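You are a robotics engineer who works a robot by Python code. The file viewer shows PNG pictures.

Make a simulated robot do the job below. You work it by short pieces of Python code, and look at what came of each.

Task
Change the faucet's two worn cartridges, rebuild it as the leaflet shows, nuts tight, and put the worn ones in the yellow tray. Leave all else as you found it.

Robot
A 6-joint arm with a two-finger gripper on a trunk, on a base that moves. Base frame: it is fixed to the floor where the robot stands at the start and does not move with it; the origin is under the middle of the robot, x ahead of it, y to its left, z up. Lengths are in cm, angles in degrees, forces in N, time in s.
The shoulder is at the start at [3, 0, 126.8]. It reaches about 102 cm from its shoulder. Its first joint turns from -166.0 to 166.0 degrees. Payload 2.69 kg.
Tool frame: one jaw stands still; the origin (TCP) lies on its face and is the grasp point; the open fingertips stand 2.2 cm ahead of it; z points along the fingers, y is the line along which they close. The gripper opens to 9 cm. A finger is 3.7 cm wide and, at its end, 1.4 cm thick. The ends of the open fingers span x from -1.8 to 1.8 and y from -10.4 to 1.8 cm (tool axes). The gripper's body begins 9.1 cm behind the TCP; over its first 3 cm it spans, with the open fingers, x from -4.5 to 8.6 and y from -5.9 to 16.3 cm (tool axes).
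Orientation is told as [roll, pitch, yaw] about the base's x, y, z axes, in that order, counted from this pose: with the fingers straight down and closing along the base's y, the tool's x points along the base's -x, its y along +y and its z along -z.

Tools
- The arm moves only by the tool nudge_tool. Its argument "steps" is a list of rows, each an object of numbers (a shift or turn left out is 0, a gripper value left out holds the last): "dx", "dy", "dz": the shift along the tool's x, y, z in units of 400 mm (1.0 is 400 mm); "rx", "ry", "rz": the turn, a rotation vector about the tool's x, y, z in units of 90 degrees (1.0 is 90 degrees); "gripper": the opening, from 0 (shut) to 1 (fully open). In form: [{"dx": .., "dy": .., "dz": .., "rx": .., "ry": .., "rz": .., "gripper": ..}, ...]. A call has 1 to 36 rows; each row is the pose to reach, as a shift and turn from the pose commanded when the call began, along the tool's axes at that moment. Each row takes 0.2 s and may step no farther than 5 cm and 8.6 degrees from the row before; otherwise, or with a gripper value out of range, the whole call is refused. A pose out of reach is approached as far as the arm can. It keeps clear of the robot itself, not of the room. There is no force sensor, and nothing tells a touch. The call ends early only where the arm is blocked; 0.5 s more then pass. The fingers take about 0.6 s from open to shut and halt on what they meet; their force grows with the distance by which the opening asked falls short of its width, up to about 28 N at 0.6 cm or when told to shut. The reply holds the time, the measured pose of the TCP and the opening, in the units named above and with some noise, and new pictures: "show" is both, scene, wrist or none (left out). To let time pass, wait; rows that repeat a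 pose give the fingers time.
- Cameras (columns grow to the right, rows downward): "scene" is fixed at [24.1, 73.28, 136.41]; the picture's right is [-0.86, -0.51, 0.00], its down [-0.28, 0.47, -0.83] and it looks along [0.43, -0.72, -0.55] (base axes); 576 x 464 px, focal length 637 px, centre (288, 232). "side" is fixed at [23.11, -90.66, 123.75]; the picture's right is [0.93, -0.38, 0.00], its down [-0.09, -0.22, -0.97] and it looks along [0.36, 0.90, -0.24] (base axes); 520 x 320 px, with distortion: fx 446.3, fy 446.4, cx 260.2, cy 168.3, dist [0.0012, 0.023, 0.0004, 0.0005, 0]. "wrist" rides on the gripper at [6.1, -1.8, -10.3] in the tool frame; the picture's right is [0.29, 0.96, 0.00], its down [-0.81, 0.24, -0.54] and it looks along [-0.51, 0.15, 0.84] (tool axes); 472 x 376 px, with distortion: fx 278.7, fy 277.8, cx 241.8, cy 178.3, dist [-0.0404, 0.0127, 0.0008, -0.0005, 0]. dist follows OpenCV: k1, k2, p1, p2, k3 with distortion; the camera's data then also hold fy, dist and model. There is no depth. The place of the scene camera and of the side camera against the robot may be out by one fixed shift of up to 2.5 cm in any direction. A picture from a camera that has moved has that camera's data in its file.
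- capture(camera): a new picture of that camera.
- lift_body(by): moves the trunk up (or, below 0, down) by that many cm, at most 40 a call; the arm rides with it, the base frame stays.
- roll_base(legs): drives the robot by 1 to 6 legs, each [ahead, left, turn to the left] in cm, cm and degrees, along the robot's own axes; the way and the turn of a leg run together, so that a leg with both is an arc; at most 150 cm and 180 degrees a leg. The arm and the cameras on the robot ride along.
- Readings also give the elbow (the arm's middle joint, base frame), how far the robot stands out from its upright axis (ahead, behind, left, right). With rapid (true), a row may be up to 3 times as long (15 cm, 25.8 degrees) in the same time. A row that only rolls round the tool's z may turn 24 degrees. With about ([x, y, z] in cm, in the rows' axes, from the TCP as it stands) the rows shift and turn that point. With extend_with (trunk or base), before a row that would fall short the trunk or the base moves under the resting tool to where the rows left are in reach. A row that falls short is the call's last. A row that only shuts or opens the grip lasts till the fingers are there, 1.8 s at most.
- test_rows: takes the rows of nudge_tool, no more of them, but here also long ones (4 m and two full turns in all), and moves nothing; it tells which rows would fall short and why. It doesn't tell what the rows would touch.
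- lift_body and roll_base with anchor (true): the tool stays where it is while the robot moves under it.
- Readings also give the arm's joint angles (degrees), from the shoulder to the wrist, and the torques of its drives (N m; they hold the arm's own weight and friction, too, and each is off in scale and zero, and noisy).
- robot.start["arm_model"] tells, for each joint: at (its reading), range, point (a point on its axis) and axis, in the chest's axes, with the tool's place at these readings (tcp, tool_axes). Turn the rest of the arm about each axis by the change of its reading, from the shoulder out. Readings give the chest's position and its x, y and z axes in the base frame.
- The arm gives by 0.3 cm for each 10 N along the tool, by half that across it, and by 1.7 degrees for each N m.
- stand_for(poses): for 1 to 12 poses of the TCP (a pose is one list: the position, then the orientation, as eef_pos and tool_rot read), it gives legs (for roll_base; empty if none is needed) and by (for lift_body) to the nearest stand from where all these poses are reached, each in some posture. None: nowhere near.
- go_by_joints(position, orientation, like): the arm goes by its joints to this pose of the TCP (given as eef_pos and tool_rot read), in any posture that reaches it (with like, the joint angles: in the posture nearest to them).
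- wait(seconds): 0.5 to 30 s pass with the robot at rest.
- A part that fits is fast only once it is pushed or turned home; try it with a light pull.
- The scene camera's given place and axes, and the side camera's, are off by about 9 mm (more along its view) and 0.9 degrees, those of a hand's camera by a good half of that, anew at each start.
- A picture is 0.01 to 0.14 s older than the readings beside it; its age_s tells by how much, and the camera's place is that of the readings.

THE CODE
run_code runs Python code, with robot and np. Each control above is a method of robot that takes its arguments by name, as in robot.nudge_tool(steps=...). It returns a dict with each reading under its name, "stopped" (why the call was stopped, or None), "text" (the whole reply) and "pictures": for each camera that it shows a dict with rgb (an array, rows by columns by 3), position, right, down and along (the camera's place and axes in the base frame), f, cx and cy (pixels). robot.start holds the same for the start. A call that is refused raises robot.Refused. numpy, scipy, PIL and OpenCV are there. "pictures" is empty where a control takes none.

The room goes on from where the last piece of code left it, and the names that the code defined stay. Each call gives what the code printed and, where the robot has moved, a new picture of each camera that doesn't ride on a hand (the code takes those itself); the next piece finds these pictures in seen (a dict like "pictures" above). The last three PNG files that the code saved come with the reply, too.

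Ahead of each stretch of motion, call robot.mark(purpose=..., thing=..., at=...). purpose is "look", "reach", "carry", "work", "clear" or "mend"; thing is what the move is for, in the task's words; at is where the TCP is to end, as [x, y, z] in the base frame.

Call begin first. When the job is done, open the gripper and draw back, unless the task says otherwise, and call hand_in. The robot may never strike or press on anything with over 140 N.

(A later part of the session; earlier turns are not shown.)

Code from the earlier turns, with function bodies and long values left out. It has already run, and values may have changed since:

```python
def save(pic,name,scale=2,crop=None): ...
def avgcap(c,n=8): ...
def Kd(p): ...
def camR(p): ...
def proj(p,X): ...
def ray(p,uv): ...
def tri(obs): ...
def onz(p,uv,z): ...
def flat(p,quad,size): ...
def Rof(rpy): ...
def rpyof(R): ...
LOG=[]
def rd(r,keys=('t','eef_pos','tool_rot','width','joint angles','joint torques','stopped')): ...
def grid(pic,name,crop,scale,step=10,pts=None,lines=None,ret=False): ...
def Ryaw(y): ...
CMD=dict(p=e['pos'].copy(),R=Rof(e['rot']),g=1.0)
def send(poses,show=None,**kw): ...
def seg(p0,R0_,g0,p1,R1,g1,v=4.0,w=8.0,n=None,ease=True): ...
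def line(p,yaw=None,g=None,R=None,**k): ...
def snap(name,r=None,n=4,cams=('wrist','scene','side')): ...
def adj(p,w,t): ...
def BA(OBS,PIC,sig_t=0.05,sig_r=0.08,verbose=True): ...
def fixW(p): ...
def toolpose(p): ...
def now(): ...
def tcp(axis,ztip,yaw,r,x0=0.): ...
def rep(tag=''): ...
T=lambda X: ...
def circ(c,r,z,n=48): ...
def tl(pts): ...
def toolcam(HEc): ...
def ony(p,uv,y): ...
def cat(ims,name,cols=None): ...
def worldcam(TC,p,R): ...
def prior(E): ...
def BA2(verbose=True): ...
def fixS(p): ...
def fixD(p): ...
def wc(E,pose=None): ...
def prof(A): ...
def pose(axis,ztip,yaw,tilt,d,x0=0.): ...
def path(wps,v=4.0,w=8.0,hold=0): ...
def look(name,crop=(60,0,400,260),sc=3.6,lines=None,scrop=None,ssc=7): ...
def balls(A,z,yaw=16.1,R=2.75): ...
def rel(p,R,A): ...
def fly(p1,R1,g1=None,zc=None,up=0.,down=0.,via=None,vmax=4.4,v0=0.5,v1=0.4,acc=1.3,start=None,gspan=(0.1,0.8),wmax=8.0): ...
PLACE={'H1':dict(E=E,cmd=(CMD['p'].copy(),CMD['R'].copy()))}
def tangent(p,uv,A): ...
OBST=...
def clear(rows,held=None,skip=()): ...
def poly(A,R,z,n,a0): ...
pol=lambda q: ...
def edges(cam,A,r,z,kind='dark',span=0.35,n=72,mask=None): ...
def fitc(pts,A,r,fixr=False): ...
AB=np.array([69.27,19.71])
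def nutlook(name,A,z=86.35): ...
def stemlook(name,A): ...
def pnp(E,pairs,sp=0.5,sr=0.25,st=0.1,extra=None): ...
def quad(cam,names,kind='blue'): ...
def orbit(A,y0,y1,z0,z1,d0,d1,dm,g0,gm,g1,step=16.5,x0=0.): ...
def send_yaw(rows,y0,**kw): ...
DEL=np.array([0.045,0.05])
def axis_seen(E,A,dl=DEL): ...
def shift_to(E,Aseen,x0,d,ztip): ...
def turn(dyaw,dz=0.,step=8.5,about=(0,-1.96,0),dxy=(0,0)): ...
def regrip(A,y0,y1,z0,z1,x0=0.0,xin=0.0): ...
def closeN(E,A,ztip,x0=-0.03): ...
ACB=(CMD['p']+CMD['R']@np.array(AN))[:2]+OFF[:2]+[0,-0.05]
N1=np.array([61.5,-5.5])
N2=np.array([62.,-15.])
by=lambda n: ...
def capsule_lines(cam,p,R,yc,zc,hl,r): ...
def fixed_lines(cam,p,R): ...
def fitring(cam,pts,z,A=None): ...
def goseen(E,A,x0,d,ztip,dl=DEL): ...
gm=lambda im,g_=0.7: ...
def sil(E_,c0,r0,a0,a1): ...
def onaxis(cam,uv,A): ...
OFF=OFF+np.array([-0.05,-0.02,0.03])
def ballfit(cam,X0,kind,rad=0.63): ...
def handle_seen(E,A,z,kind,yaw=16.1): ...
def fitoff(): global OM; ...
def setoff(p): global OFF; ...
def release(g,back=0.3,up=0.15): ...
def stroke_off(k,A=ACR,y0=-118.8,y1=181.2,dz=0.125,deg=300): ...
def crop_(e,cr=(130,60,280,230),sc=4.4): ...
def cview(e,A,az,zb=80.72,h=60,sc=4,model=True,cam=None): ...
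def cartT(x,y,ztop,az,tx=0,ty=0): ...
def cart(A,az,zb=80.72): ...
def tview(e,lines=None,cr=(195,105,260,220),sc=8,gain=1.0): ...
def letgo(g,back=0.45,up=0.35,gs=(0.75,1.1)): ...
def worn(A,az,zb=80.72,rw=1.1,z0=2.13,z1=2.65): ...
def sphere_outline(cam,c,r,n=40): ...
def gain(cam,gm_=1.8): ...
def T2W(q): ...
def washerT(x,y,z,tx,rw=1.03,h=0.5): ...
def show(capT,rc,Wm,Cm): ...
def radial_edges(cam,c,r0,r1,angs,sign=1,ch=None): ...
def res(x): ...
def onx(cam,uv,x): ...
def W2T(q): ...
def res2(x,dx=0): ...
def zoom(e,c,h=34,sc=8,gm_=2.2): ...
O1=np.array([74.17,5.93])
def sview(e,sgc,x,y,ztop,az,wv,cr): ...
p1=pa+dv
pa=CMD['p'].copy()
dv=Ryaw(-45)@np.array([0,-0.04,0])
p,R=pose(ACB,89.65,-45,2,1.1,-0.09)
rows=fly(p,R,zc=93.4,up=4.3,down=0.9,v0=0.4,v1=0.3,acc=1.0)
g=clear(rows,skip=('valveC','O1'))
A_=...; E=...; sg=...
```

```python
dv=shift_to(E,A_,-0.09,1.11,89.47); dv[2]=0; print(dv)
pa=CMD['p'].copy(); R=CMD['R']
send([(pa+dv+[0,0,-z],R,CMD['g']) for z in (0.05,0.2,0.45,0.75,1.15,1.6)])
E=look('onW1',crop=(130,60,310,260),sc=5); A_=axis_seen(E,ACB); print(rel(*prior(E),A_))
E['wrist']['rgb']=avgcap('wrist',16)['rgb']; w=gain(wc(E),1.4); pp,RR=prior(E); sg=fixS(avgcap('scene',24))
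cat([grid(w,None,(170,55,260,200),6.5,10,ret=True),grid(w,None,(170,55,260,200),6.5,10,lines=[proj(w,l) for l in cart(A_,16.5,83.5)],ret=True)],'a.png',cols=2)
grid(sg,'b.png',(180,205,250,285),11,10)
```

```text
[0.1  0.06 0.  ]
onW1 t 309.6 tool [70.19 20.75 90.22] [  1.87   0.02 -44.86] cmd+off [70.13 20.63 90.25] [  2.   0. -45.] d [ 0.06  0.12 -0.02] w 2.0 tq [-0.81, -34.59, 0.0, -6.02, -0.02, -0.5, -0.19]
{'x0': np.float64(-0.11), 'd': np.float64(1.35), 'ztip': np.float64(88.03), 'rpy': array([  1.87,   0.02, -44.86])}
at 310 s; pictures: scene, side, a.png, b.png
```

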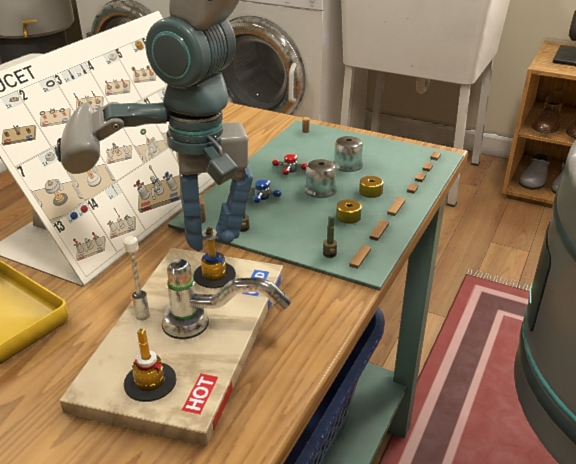

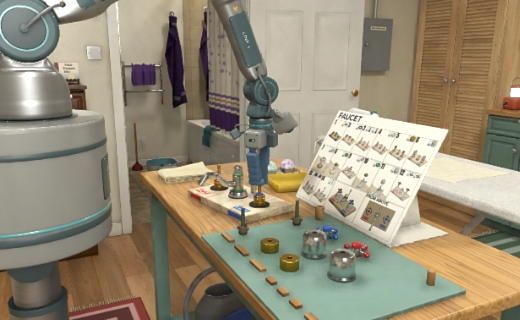

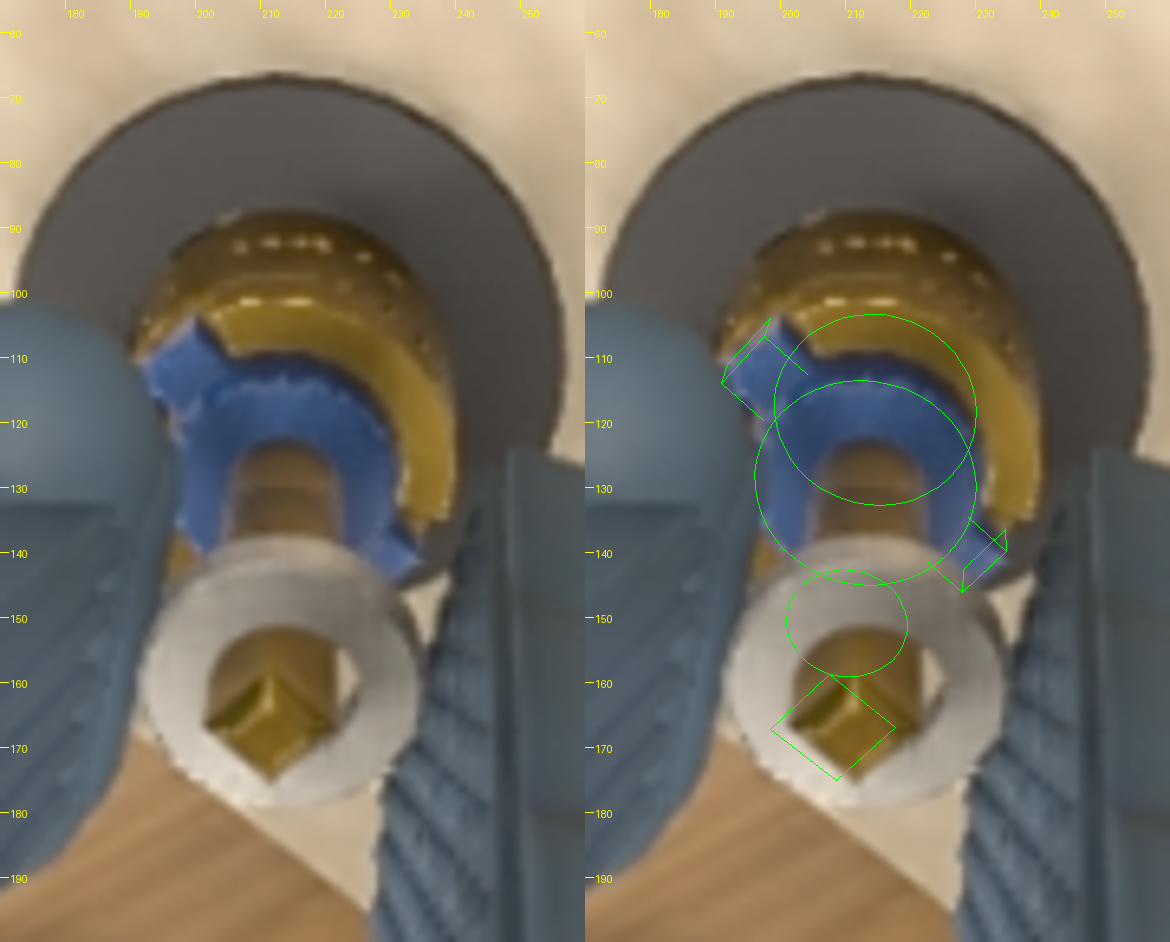

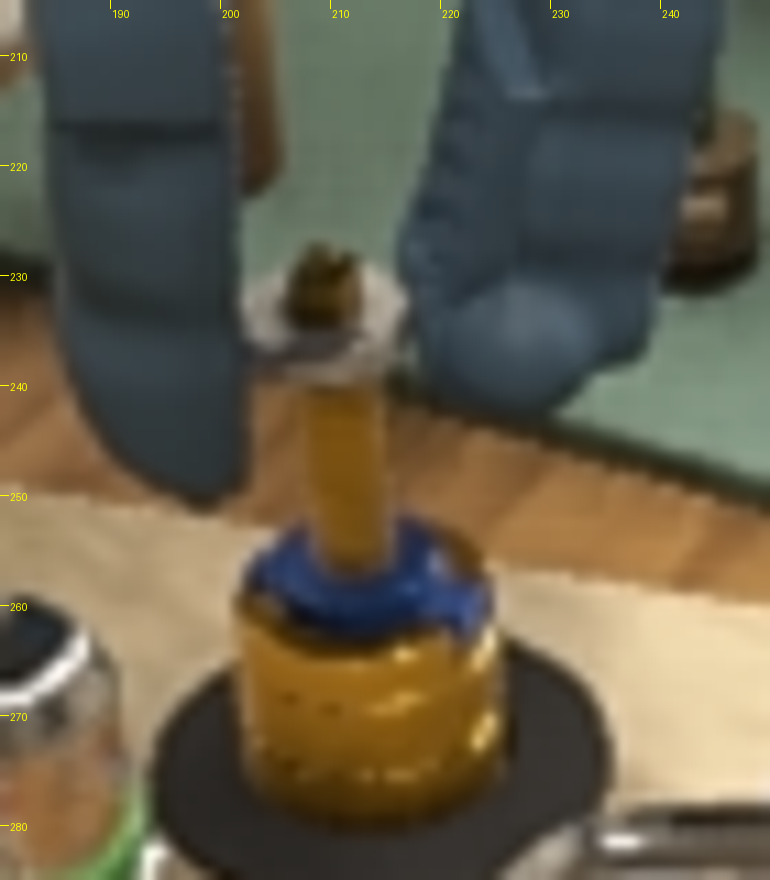

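```python
pa=CMD['p'].copy(); R=CMD['R']; dv=Ryaw(-45)@np.array([0,-0.22,0]); g_=CMD['g']
rows=[(pa+dv+[0,0,-z],R,g_) for z in (0.12,0.3,0.55,0.9,1.4,1.9,2.3,2.55)]
send(rows)
E=look('downW1',crop=(130,60,310,260),sc=5); A_=axis_seen(E,ACB); print(rel(*prior(E),A_))
E['wrist']['rgb']=avgcap('wrist',16)['rgb']; w=gain(wc(E),1.4); pp,RR=prior(E); sg=gain(fixS(avgcap('scene',24)),1.4)
cat([grid(w,None,(170,70,260,215),6.5,10,ret=True),grid(w,None,(170,70,260,215),6.5,10,lines=[proj(w,l) for l in cart(A_,16.5,83.5)],ret=True)],'a.png',cols=2)
grid(sg,'b.png',(180,205,250,285),11,10)
```

```text
downW1 t 311.6 tool [70.02 20.34 87.74] [  1.89   0.   -44.82] cmd+off [69.97 20.47 87.7 ] [  2.   0. -45.] d [ 0.04 -0.13  0.04] w 2.0 tq [1.09, -32.84, -0.17, -3.83, -0.05, -0.27, -0.18]
{'x0': np.float64(-0.0), 'd': np.float64(1.06), 'ztip': np.float64(85.54), 'rpy': array([  1.89,   0.  , -44.82])}
at 312 s; pictures: scene, side, a.png, b.png
```

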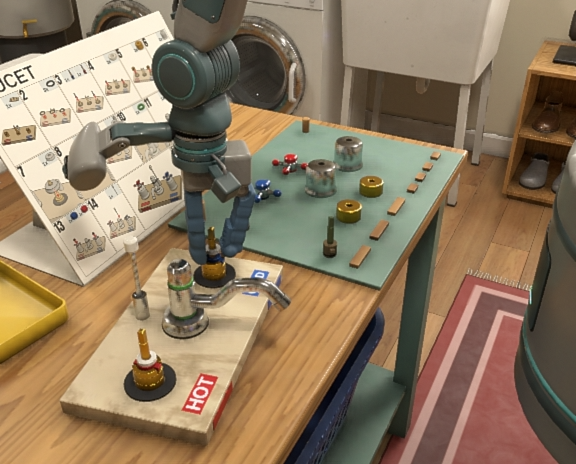

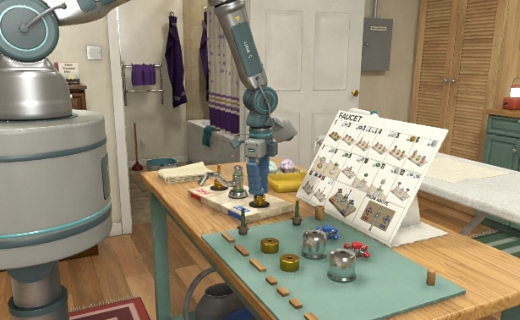

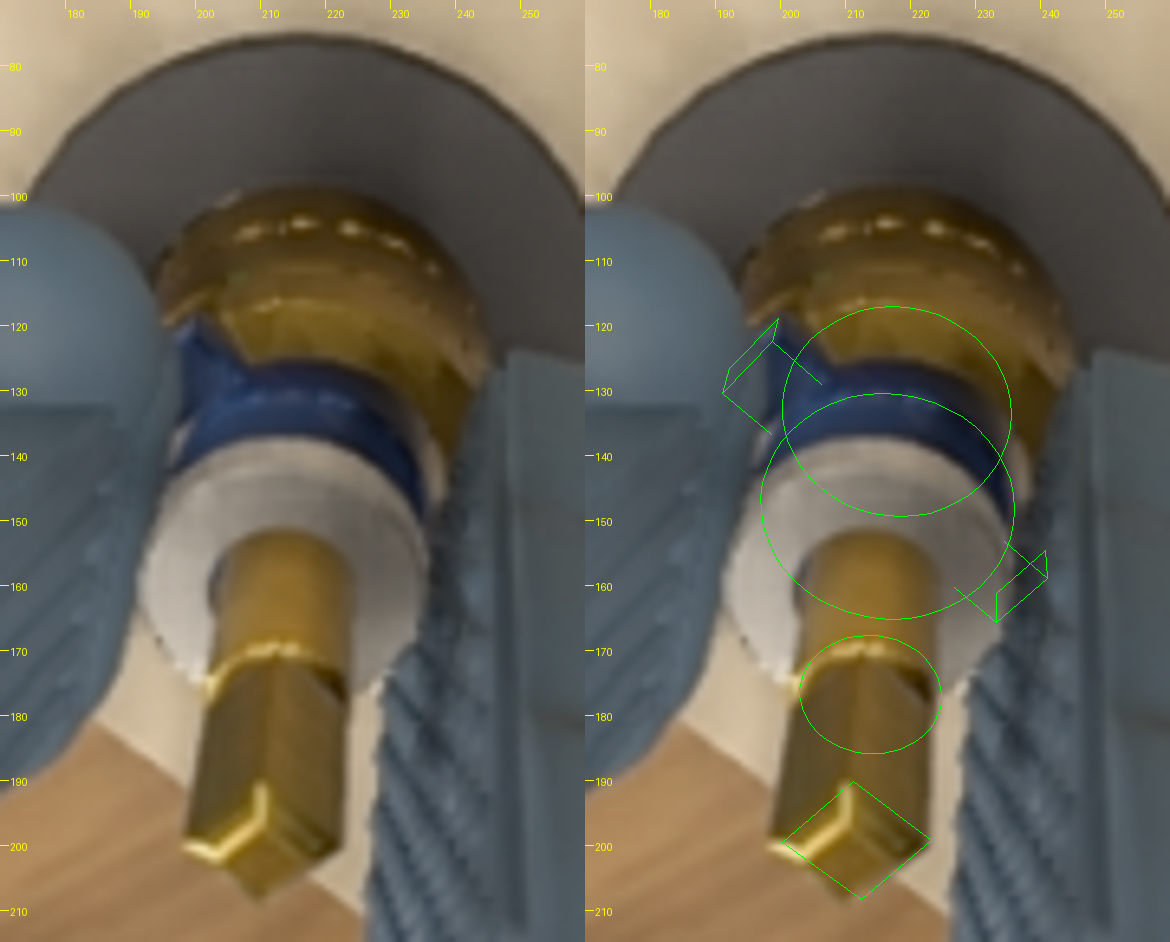

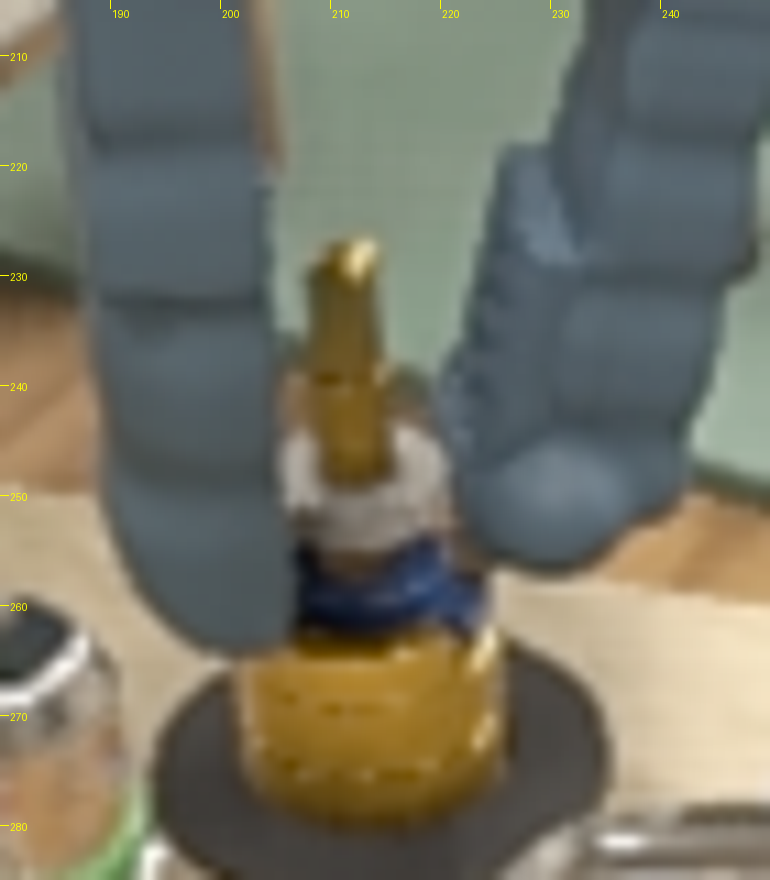

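```python
pa=CMD['p'].copy(); R=CMD['R']; y=Ryaw(-45)[:,1]
rows=[(pa,R,2.25/9),(pa+y*0.15,R,2.6/9),(pa+y*0.35+[0,0,0.2],R,2.9/9)]
print(PLACE['N1']['xy'])
N1=np.array(PLACE['N1']['xy'],float); setoff(N1); p,R=pose(N1,81.05,112.5,0,2.45,0.0)
rows+=fly(p,R,g1=4.95,zc=94.5,up=4.6,down=3.0,start=rows[-1],v0=0.5,v1=0.3)
g=clear(rows,skip=('valveC','stemC','N1'))
for r_ in rows: print(np.round(r_[0]+OFF,2),rpyof(r_[1])[2].round(1),round(r_[2]*9,2))
```

```text
Traceback (most recent call last):
  File "code131", line 3, in <module>
    print(PLACE['N1']['xy'])
          ~~~~~~~~~~~^^^^^^
KeyError: 'xy'
at 312 s; pictures: none, as the robot has not moved
```

```python
e=by('N1down2'); p_,R_=prior(e); N1=(p_+R_@np.array([0.03,-1.98,0]))[:2]; print(N1)
s=fixS(avgcap('scene',16)); cat([grid(s,None,(325,165,395,230),10,10,lines=[proj(s,poly(N1,2.05,82.97,12,7.5)),proj(s,poly(N2,2.05,82.97,12,16.2))],ret=True)],'a.png')
setoff(N1); p,R=pose(N1,81.05,112.5,0,2.45,0.0)
rows=rows[:3]+fly(p,R,g1=4.95,zc=94.5,up=4.6,down=3.0,start=rows[2],v0=0.5,v1=0.3)
g=clear(rows,skip=('valveC','stemC','N1'))
for r_ in rows: print(np.round(r_[0]+OFF,2),rpyof(r_[1])[2].round(1),round(r_[2]*9,2))
```

```text
[61.46 -5.7 ]
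rows 31 gaps {'B1': 2.6}
[70.   20.37 87.86] -45.0 2.25
[70.1  20.47 87.86] -45.0 2.6
[70.24 20.61 88.06] -45.0 2.9
[70.24 20.61 88.72] -45.0 2.9
[70.24 20.61 89.69] -45.0 2.9
[70.24 20.61 90.97] -45.0 2.9
[70.24 20.61 92.55] -45.0 2.9
[69.63 19.11 94.15] -37.7 2.9
[68.85 17.18 94.46] -29.9 2.9
[68.15 15.44 94.5 ] -22.1 3.03
[67.5  13.84 94.5 ] -14.3 3.18
[66.89 12.34 94.5 ] -6.5 3.32
[66.31 10.9  94.5 ] 1.2 3.47
[65.74  9.51 94.5 ] 9.0 3.61
[65.19  8.15 94.5 ] 16.8 3.76
[64.65  6.81 94.5 ] 24.6 3.9
[64.11  5.48 94.5 ] 32.4 4.05
[63.57  4.16 94.49] 40.1 4.19
[63.03  2.83 94.45] 47.9 4.33
[62.49  1.48 94.32] 55.7 4.48
[61.93  0.12 94.09] 63.5 4.62
[61.37 -1.26 93.73] 71.3 4.77
[60.81 -2.64 93.17] 79.0 4.91
[60.27 -3.99 92.33] 86.8 4.95
[59.77 -5.21 91.09] 94.6 4.95
[59.39 -6.14 89.36] 102.4 4.95
[59.21 -6.6  87.07] 110.2 4.95
[59.19 -6.64 85.39] 112.5 4.95
[59.19 -6.64 84.37] 112.5 4.95
[59.19 -6.64 83.66] 112.5 4.95
[59.19 -6.64 83.25] 112.5 4.95
at 312 s; pictures: a.png
```

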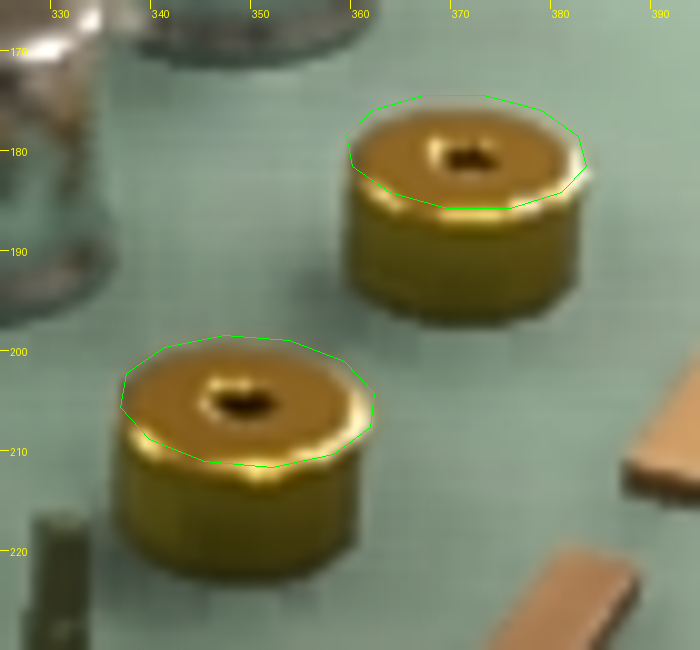

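```python
robot.mark(purpose='clear',thing='cold washer',at=list(map(float,rows[6][0]+OFF)))
send(rows[:3])
robot.mark(purpose='reach',thing='cold nut',at=list(map(float,p)))
send(rows[3:])
E=look('preN1',crop=(110,80,290,230),sc=5,lines=[poly(N1,2.0,82.97,12,7.5),circ(N1,0.58,82.97)]); print(rel(*prior(E),N1),E['q'])
s=fixS(avgcap('scene',24)); cat([grid(s,None,(180,215,245,290),9,10,ret=True),grid(s,None,(180,215,245,290),9,10,lines=[proj(s,l) for l in worn(AB,16.5,83.5,rw=1.04)[-2:]],ret=True)],'b.png',cols=2)
```

```text
preN1 t 318.7 tool [59.3  -6.68 83.05] [  0.1    0.05 112.44] cmd+off [59.19 -6.64 83.25] [  0.    0.  112.5] d [ 0.1  -0.05 -0.2 ] w 4.94 tq [-0.11, -32.88, -0.44, -3.44, -0.12, -0.42, -0.2]
{'x0': np.float64(-0.09), 'd': np.float64(2.38), 'ztip': np.float64(80.85), 'rpy': array([  0.1 ,   0.05, 112.44])} [25.5, 61.3, 0.0, 108.4, -0.4, 10.1, -137.6]
at 319 s; pictures: scene, side, a.png, b.png
```

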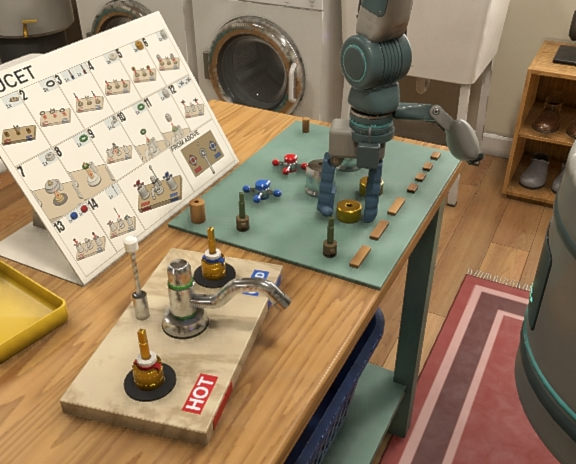

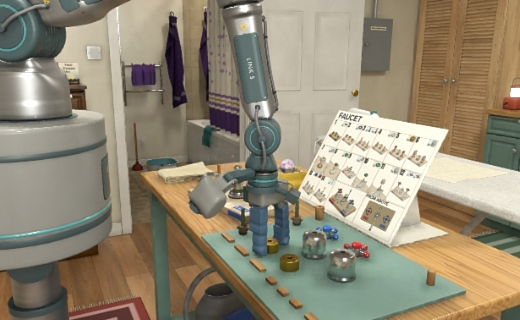

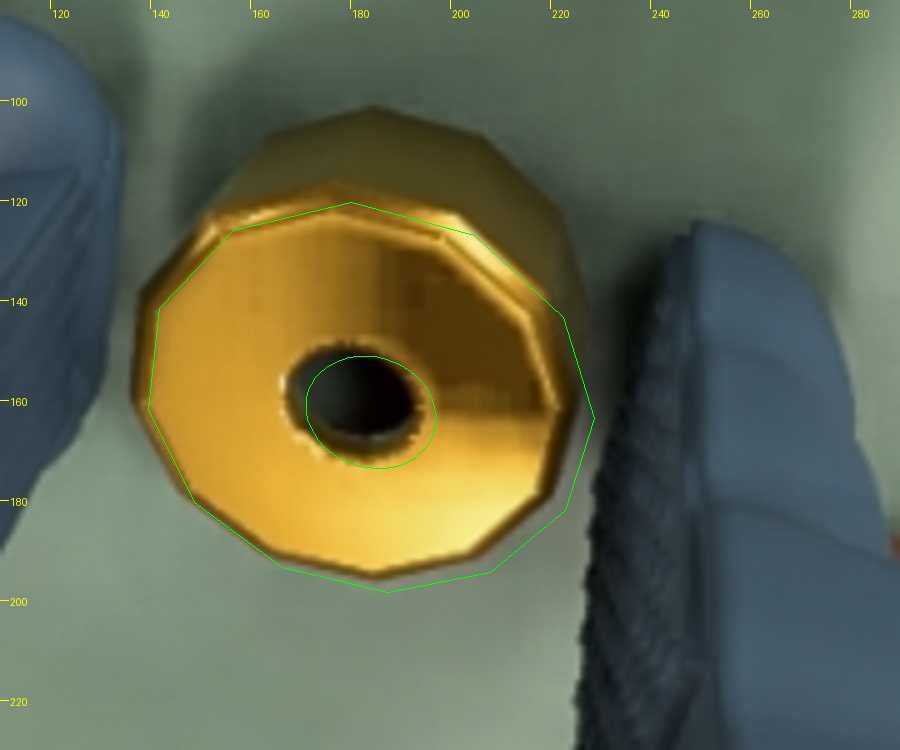

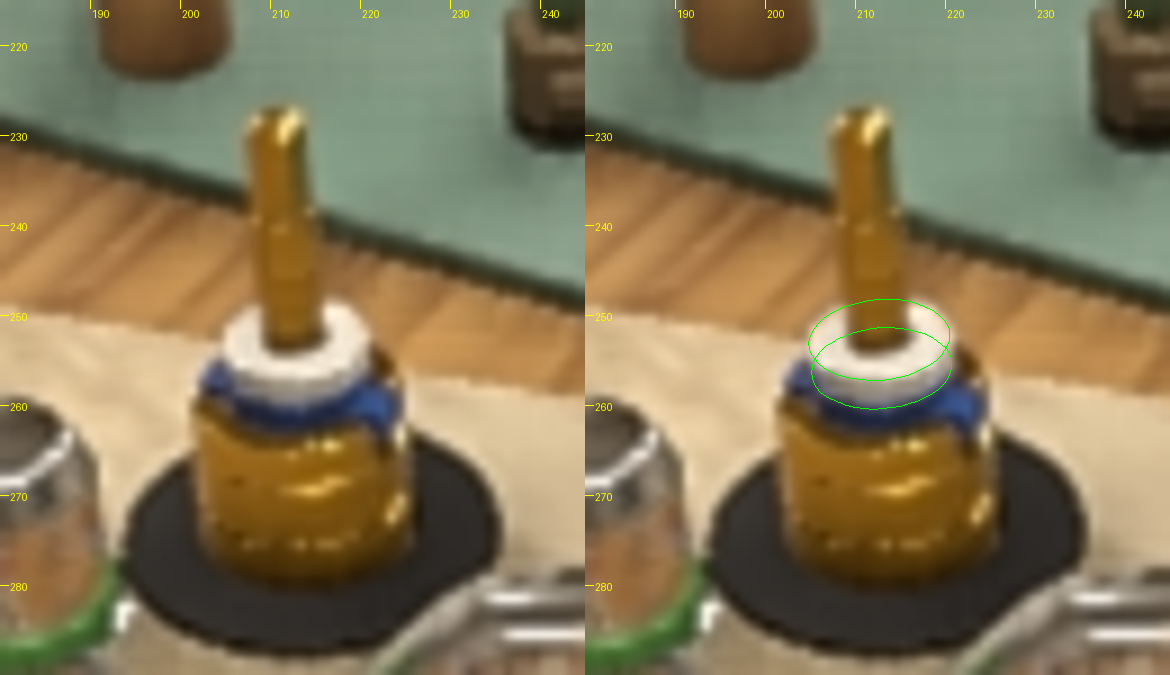

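```python
w=wc(E); A_=onz(w,(180.2,160.0),82.97)[:2]; print(rel(*prior(E),A_))
dv=shift_to(E,A_,0.0,2.05,80.9); dv[2]=0; print(dv); pa=CMD['p'].copy(); R=CMD['R']
send([(pa+dv*0.65,R,4.5/9),(pa+dv,R,4.2/9),(pa+dv,R,2.8/9),(pa+dv,R,2.8/9)])
E=look('gripN1',crop=(110,80,290,230),sc=5)
def nutT(x,y,ztop,a0=15): return [poly((x,y),2.0,ztop,12,a0),circ((x,y),0.58,ztop),poly((x,y),2.07,ztop+2.25,12,a0)]
cat([tview(E,nutT(0,-2.04,0.1),cr=(135,90,250,210),sc=6),tview(by('r900'),nutT(-0.01,-2.04,0.1),cr=(135,90,250,210),sc=6)],'a.png',cols=2)
```

```text
{'x0': np.float64(0.0), 'd': np.float64(2.58), 'ztip': np.float64(80.85), 'rpy': array([  0.1 ,   0.05, 112.44])}
[0.49 0.2  0.  ]
gripN1 t 320.0 tool [59.64 -6.51 83.02] [  0.19  -0.1  112.58] cmd+off [59.68 -6.43 83.25] [  0.    0.  112.5] d [-0.05 -0.07 -0.23] w 3.91 tq [-0.34, -31.18, -0.77, -3.03, -0.03, -0.18, -0.25]
at 320 s; pictures: scene, side, b.png, a.png
```

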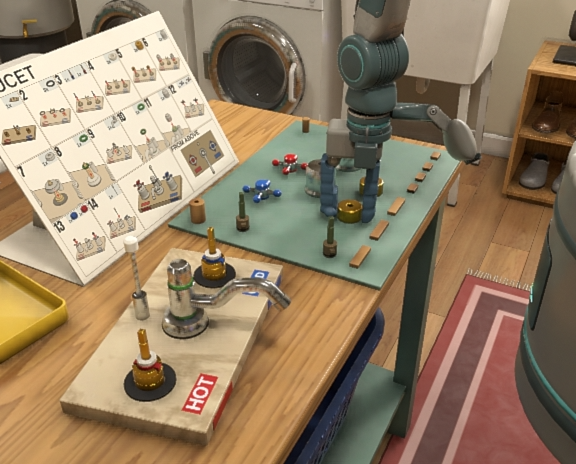

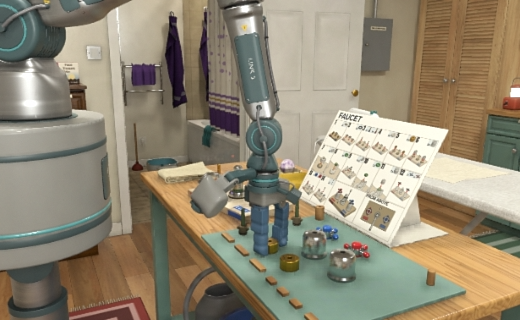

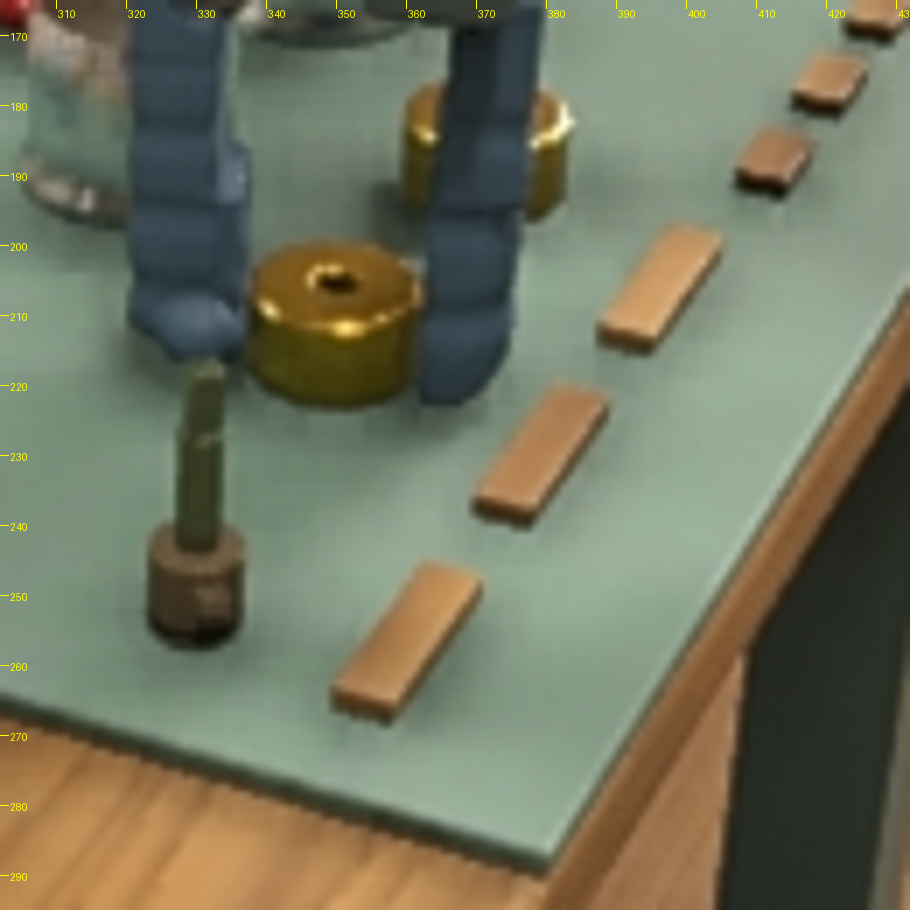

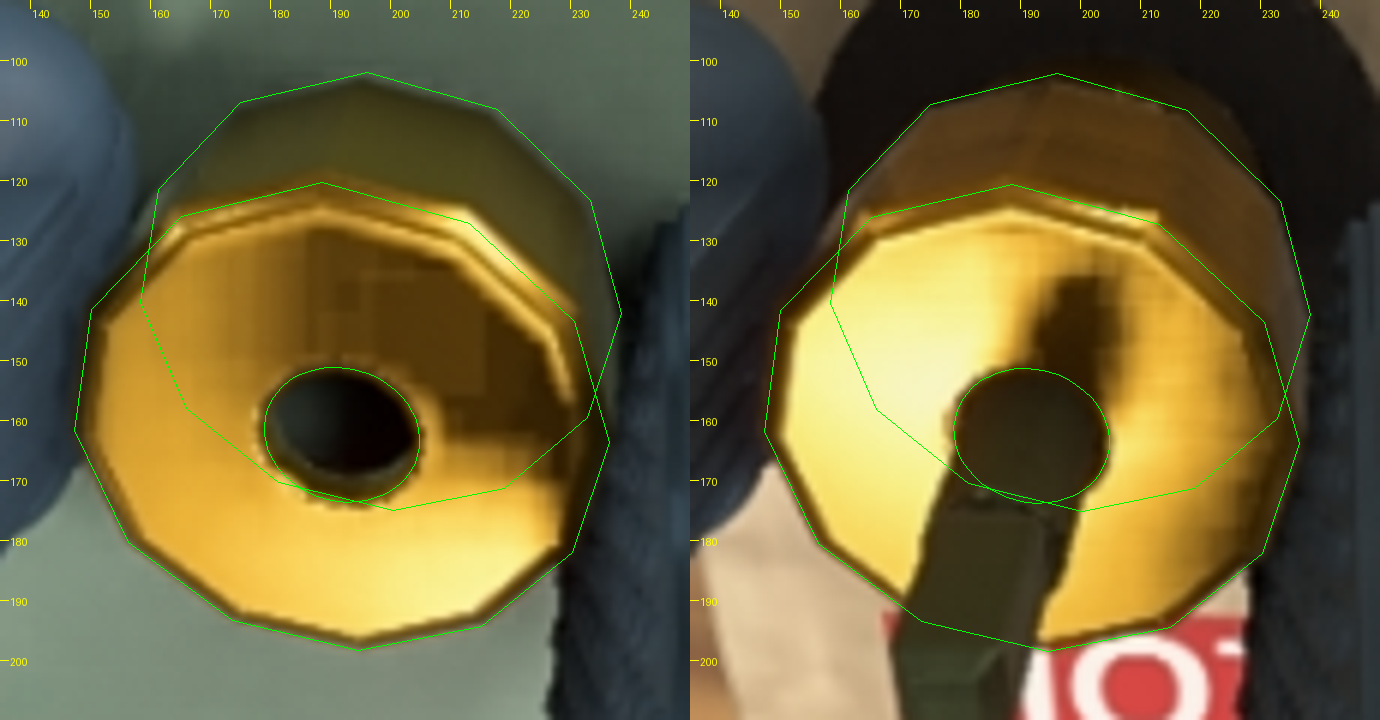

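```python
OBST.pop('N1')
setoff(ACB); p,R=pose(ACB,88.8,169.5,0,2.0,0.0)
rows=fly(p,R,zc=94.2,up=2.0,down=2.0,v0=0.5,v1=0.3)
g=clear(rows,held=((0,-2.0,2.4),2.1),skip=('valveC','stemC'))
for r_ in rows[-7:]: print(np.round(r_[0]+OFF,2),rpyof(r_[1])[2].round(1))
if g>0.9:
    robot.mark(purpose='carry',thing='cold nut',at=list(map(float,pose(ACB,85.0,169.5,0,2.0,0)[0])))
    send(rows)
    E=look('aboveN1',crop=(130,40,290,220),sc=5); A_=axis_seen(E,ACB); print(rel(*prior(E),A_),E['q'])
    w=wc(E); grid(w,'a.png',(130,40,290,220),5.5,10,lines=[proj(w,l) for l in worn(A_,16.5,83.5,rw=1.04)+[circ(A_-DEL,2.92,82.4)]])
```

```text
rows 14 gaps {}
[65.34  8.36 94.2 ] 152.0
[66.8  12.12 94.2 ] 159.8
[68.11 15.51 94.16] 165.7
[68.98 17.76 93.3 ] 169.2
[69.01 17.82 92.14] 169.5
[69.01 17.82 91.42] 169.5
[69.01 17.82 91.  ] 169.5
aboveN1 t 323.3 tool [68.85 17.85 90.83] [  0.05  -0.05 169.26] cmd+off [69.01 17.82 91.  ] [  0.    0.  169.5] d [-0.16  0.03 -0.17] w 3.91 tq [-0.33, -34.51, -0.67, -5.92, -0.05, -0.34, -0.17]
{'x0': np.float64(0.05), 'd': np.float64(2.13), 'ztip': np.float64(88.63), 'rpy': array([  0.05,  -0.05, 169.26])} [-3.9, 53.8, 0.0, 103.8, -0.2, 22.2, -165.2]
at 323 s; pictures: scene, side, b.png, a.png
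```

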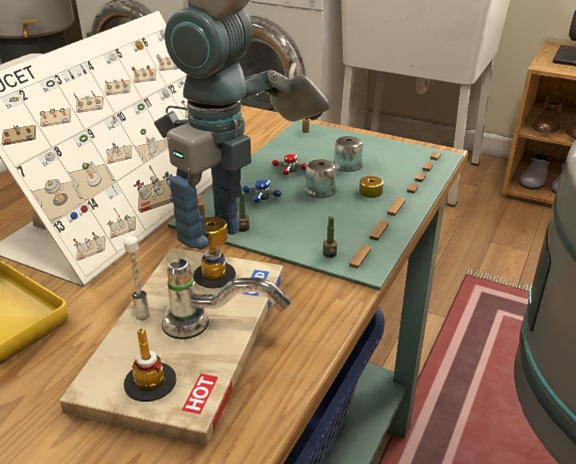

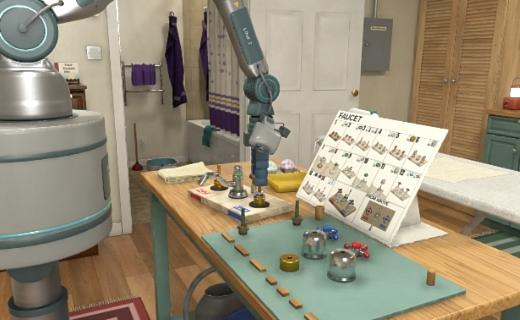

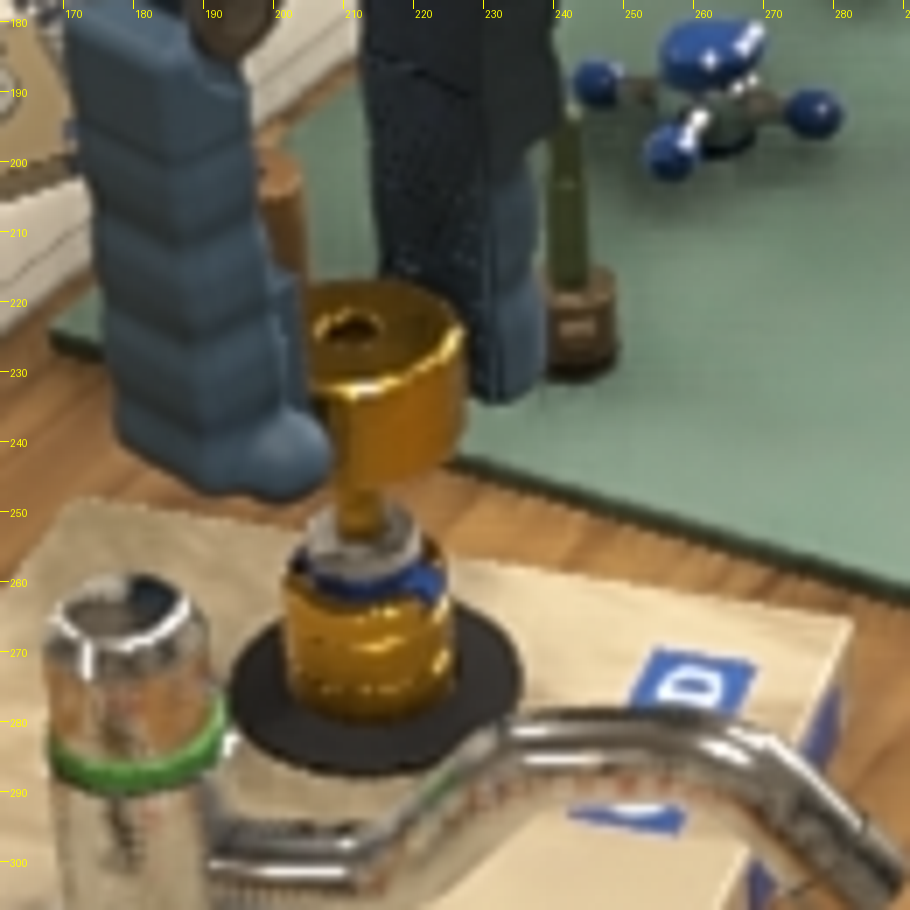

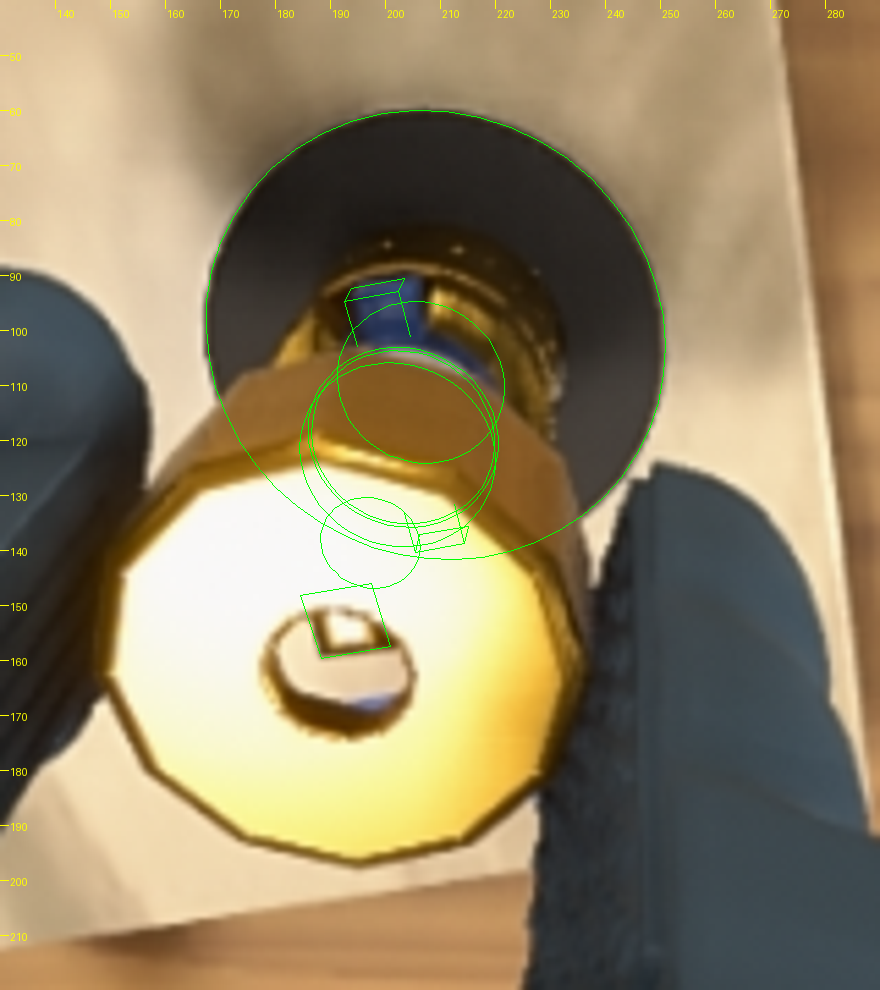

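```python
dv=shift_to(E,A_,0.0,2.06,88.63); dv[2]=0; print(dv)
pa=CMD['p'].copy(); R=CMD['R']
send([(pa+dv+[0,0,-z],R,CMD['g']) for z in (0.15,0.4,0.75,1.25,1.85,2.4,2.8,3.0)])
E,im=stemlook('lowN1',ACB); A_=axis_seen(E,ACB); print(rel(*prior(E),A_))
cat([im,crop_(by('n1461'))],'a.png')
```

```text
[0.06 0.06 0.  ]
lowN1 t 325.3 {'x0': np.float64(-0.12), 'd': np.float64(1.95), 'ztip': np.float64(85.76), 'rpy': array([  0.09,   0.12, 169.29])} cmd yaw 169.5 cmd ztip 85.8 d [ 0.06 -0.03 -0.04] w 3.91 tq [-0.37, -35.57, -0.37, -4.84, -0.09, -0.36, -0.21] j7 -165.1
{'x0': np.float64(-0.1), 'd': np.float64(2.03), 'ztip': np.float64(85.76), 'rpy': array([  0.09,   0.12, 169.29])}
at 325 s; pictures: scene, side, a.png
```

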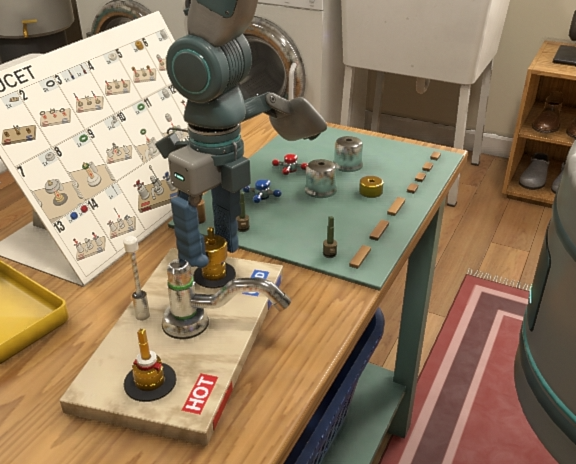

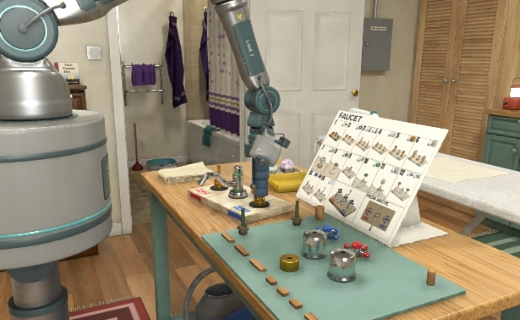

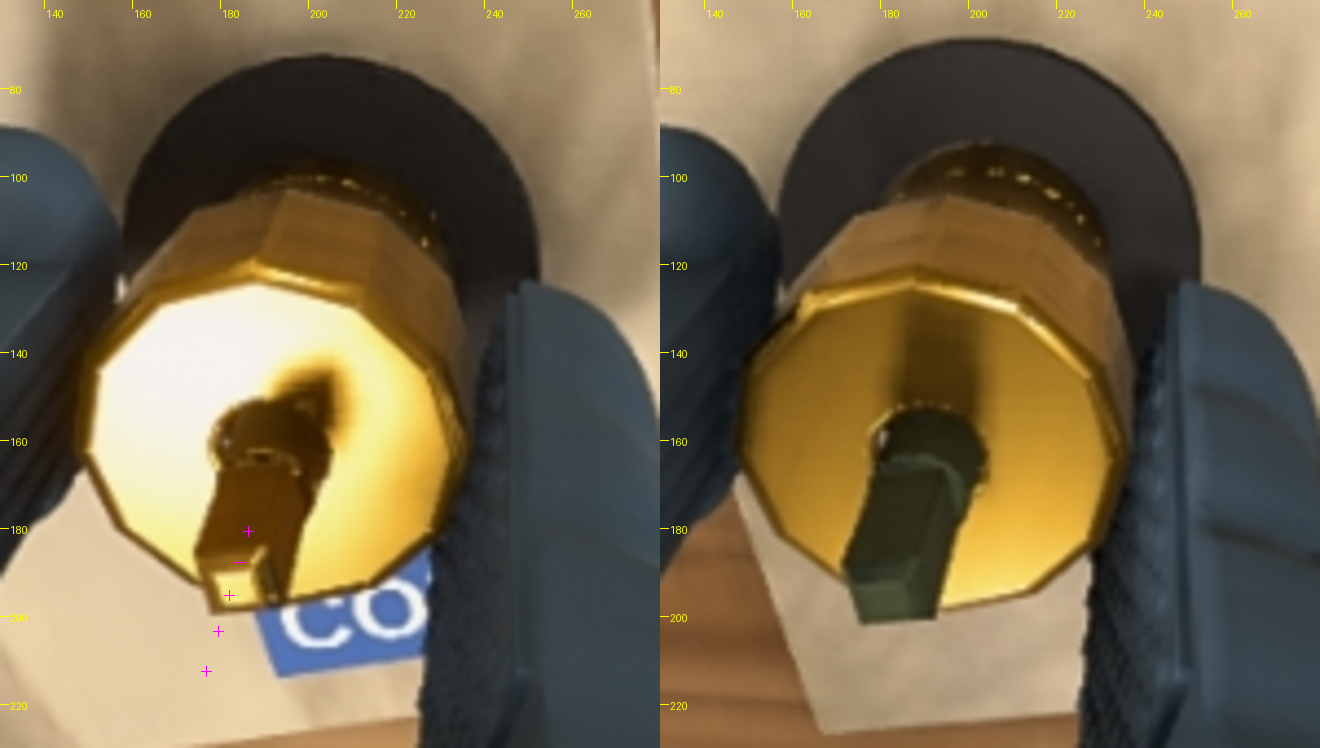

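```python
dv=shift_to(E,A_,-0.04,2.03,85.76); dv[2]=0; print(dv)
pa=CMD['p'].copy(); R=CMD['R']
send([(pa+dv+[0,0,-z],R,CMD['g']) for z in (0.2,0.45,0.7,0.92)])
E,im=stemlook('seatN1',ACB); A_=axis_seen(E,ACB); print(rel(*prior(E),A_))
cat([im,crop_(by('n1308'))],'a.png')
```

```text
[-0.06  0.01  0.  ]
seatN1 t 326.2 {'x0': np.float64(-0.06), 'd': np.float64(1.96), 'ztip': np.float64(85.05), 'rpy': array([  0.27,  -0.01, 169.32])} cmd yaw 169.5 cmd ztip 84.88 d [ 0.06 -0.03  0.17] w 3.91 tq [-1.26, -31.3, 0.12, -5.22, 0.1, -0.36, -0.28] j7 -164.9
{'x0': np.float64(-0.03), 'd': np.float64(2.04), 'ztip': np.float64(85.05), 'rpy': array([  0.27,  -0.01, 169.32])}
at 326 s; pictures: scene, side, a.png
```

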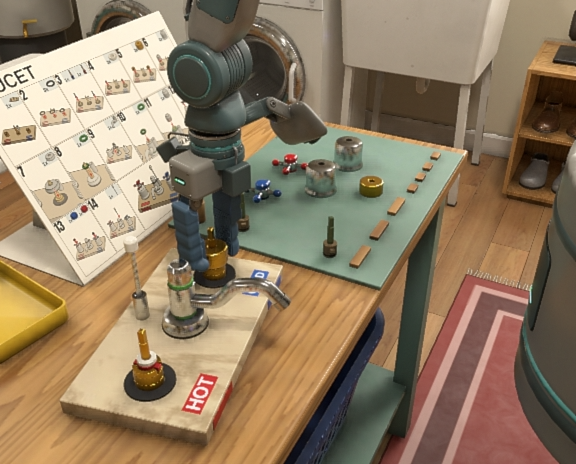

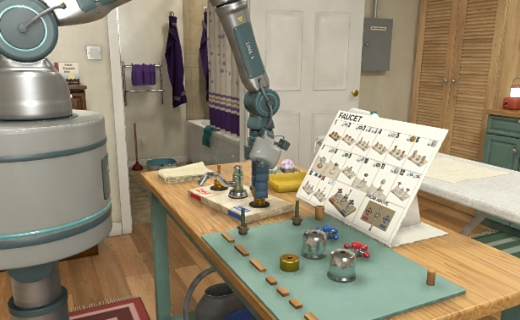

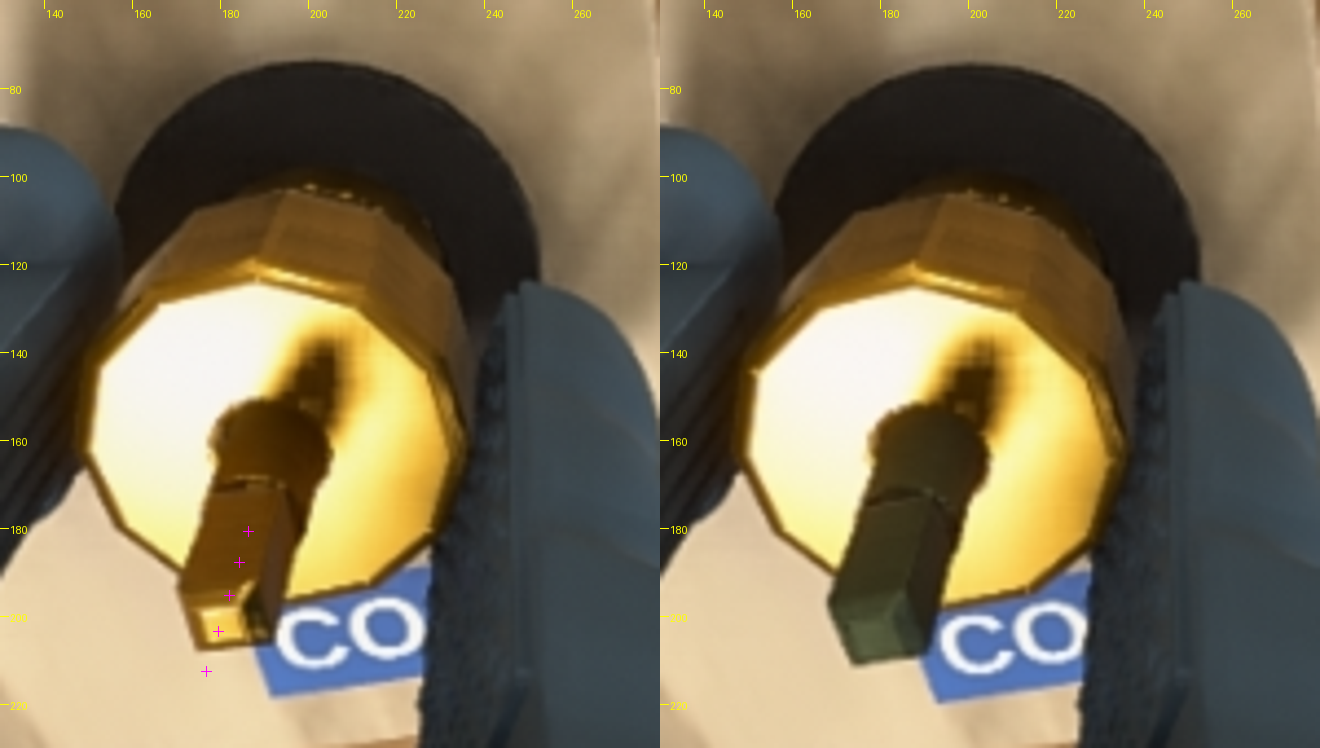

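```python
robot.mark(purpose='work',thing='cold nut',at=list(map(float,pose(ACB,84.92,-160.5,0,2.0,0)[0])))
turn(-330,dz=-0.14,about=(0.04,-1.96,0))
E,im=stemlook('c330',ACB); A_=axis_seen(E,ACB); print(rel(*prior(E),A_))
gs=[e for e in LOG if e['name'] in ('grip','grip2')][:4]
cat([im]+[crop_(e) for e in gs[::-1][:3]],'a.png',cols=2)
```

```text
c330 t 334.9 {'x0': np.float64(-0.09), 'd': np.float64(1.91), 'ztip': np.float64(84.84), 'rpy': array([  -0.19,    0.09, -160.31])} cmd yaw -160.5 cmd ztip 84.74 d [0.08 0.06 0.1 ] w 3.86 tq [-0.67, -32.24, 0.11, -5.86, -0.02, -1.23, -0.18] j7 163.7
{'x0': np.float64(-0.02), 'd': np.float64(2.03), 'ztip': np.float64(84.84), 'rpy': array([  -0.19,    0.09, -160.31])}
at 335 s; pictures: scene, side, a.png
```

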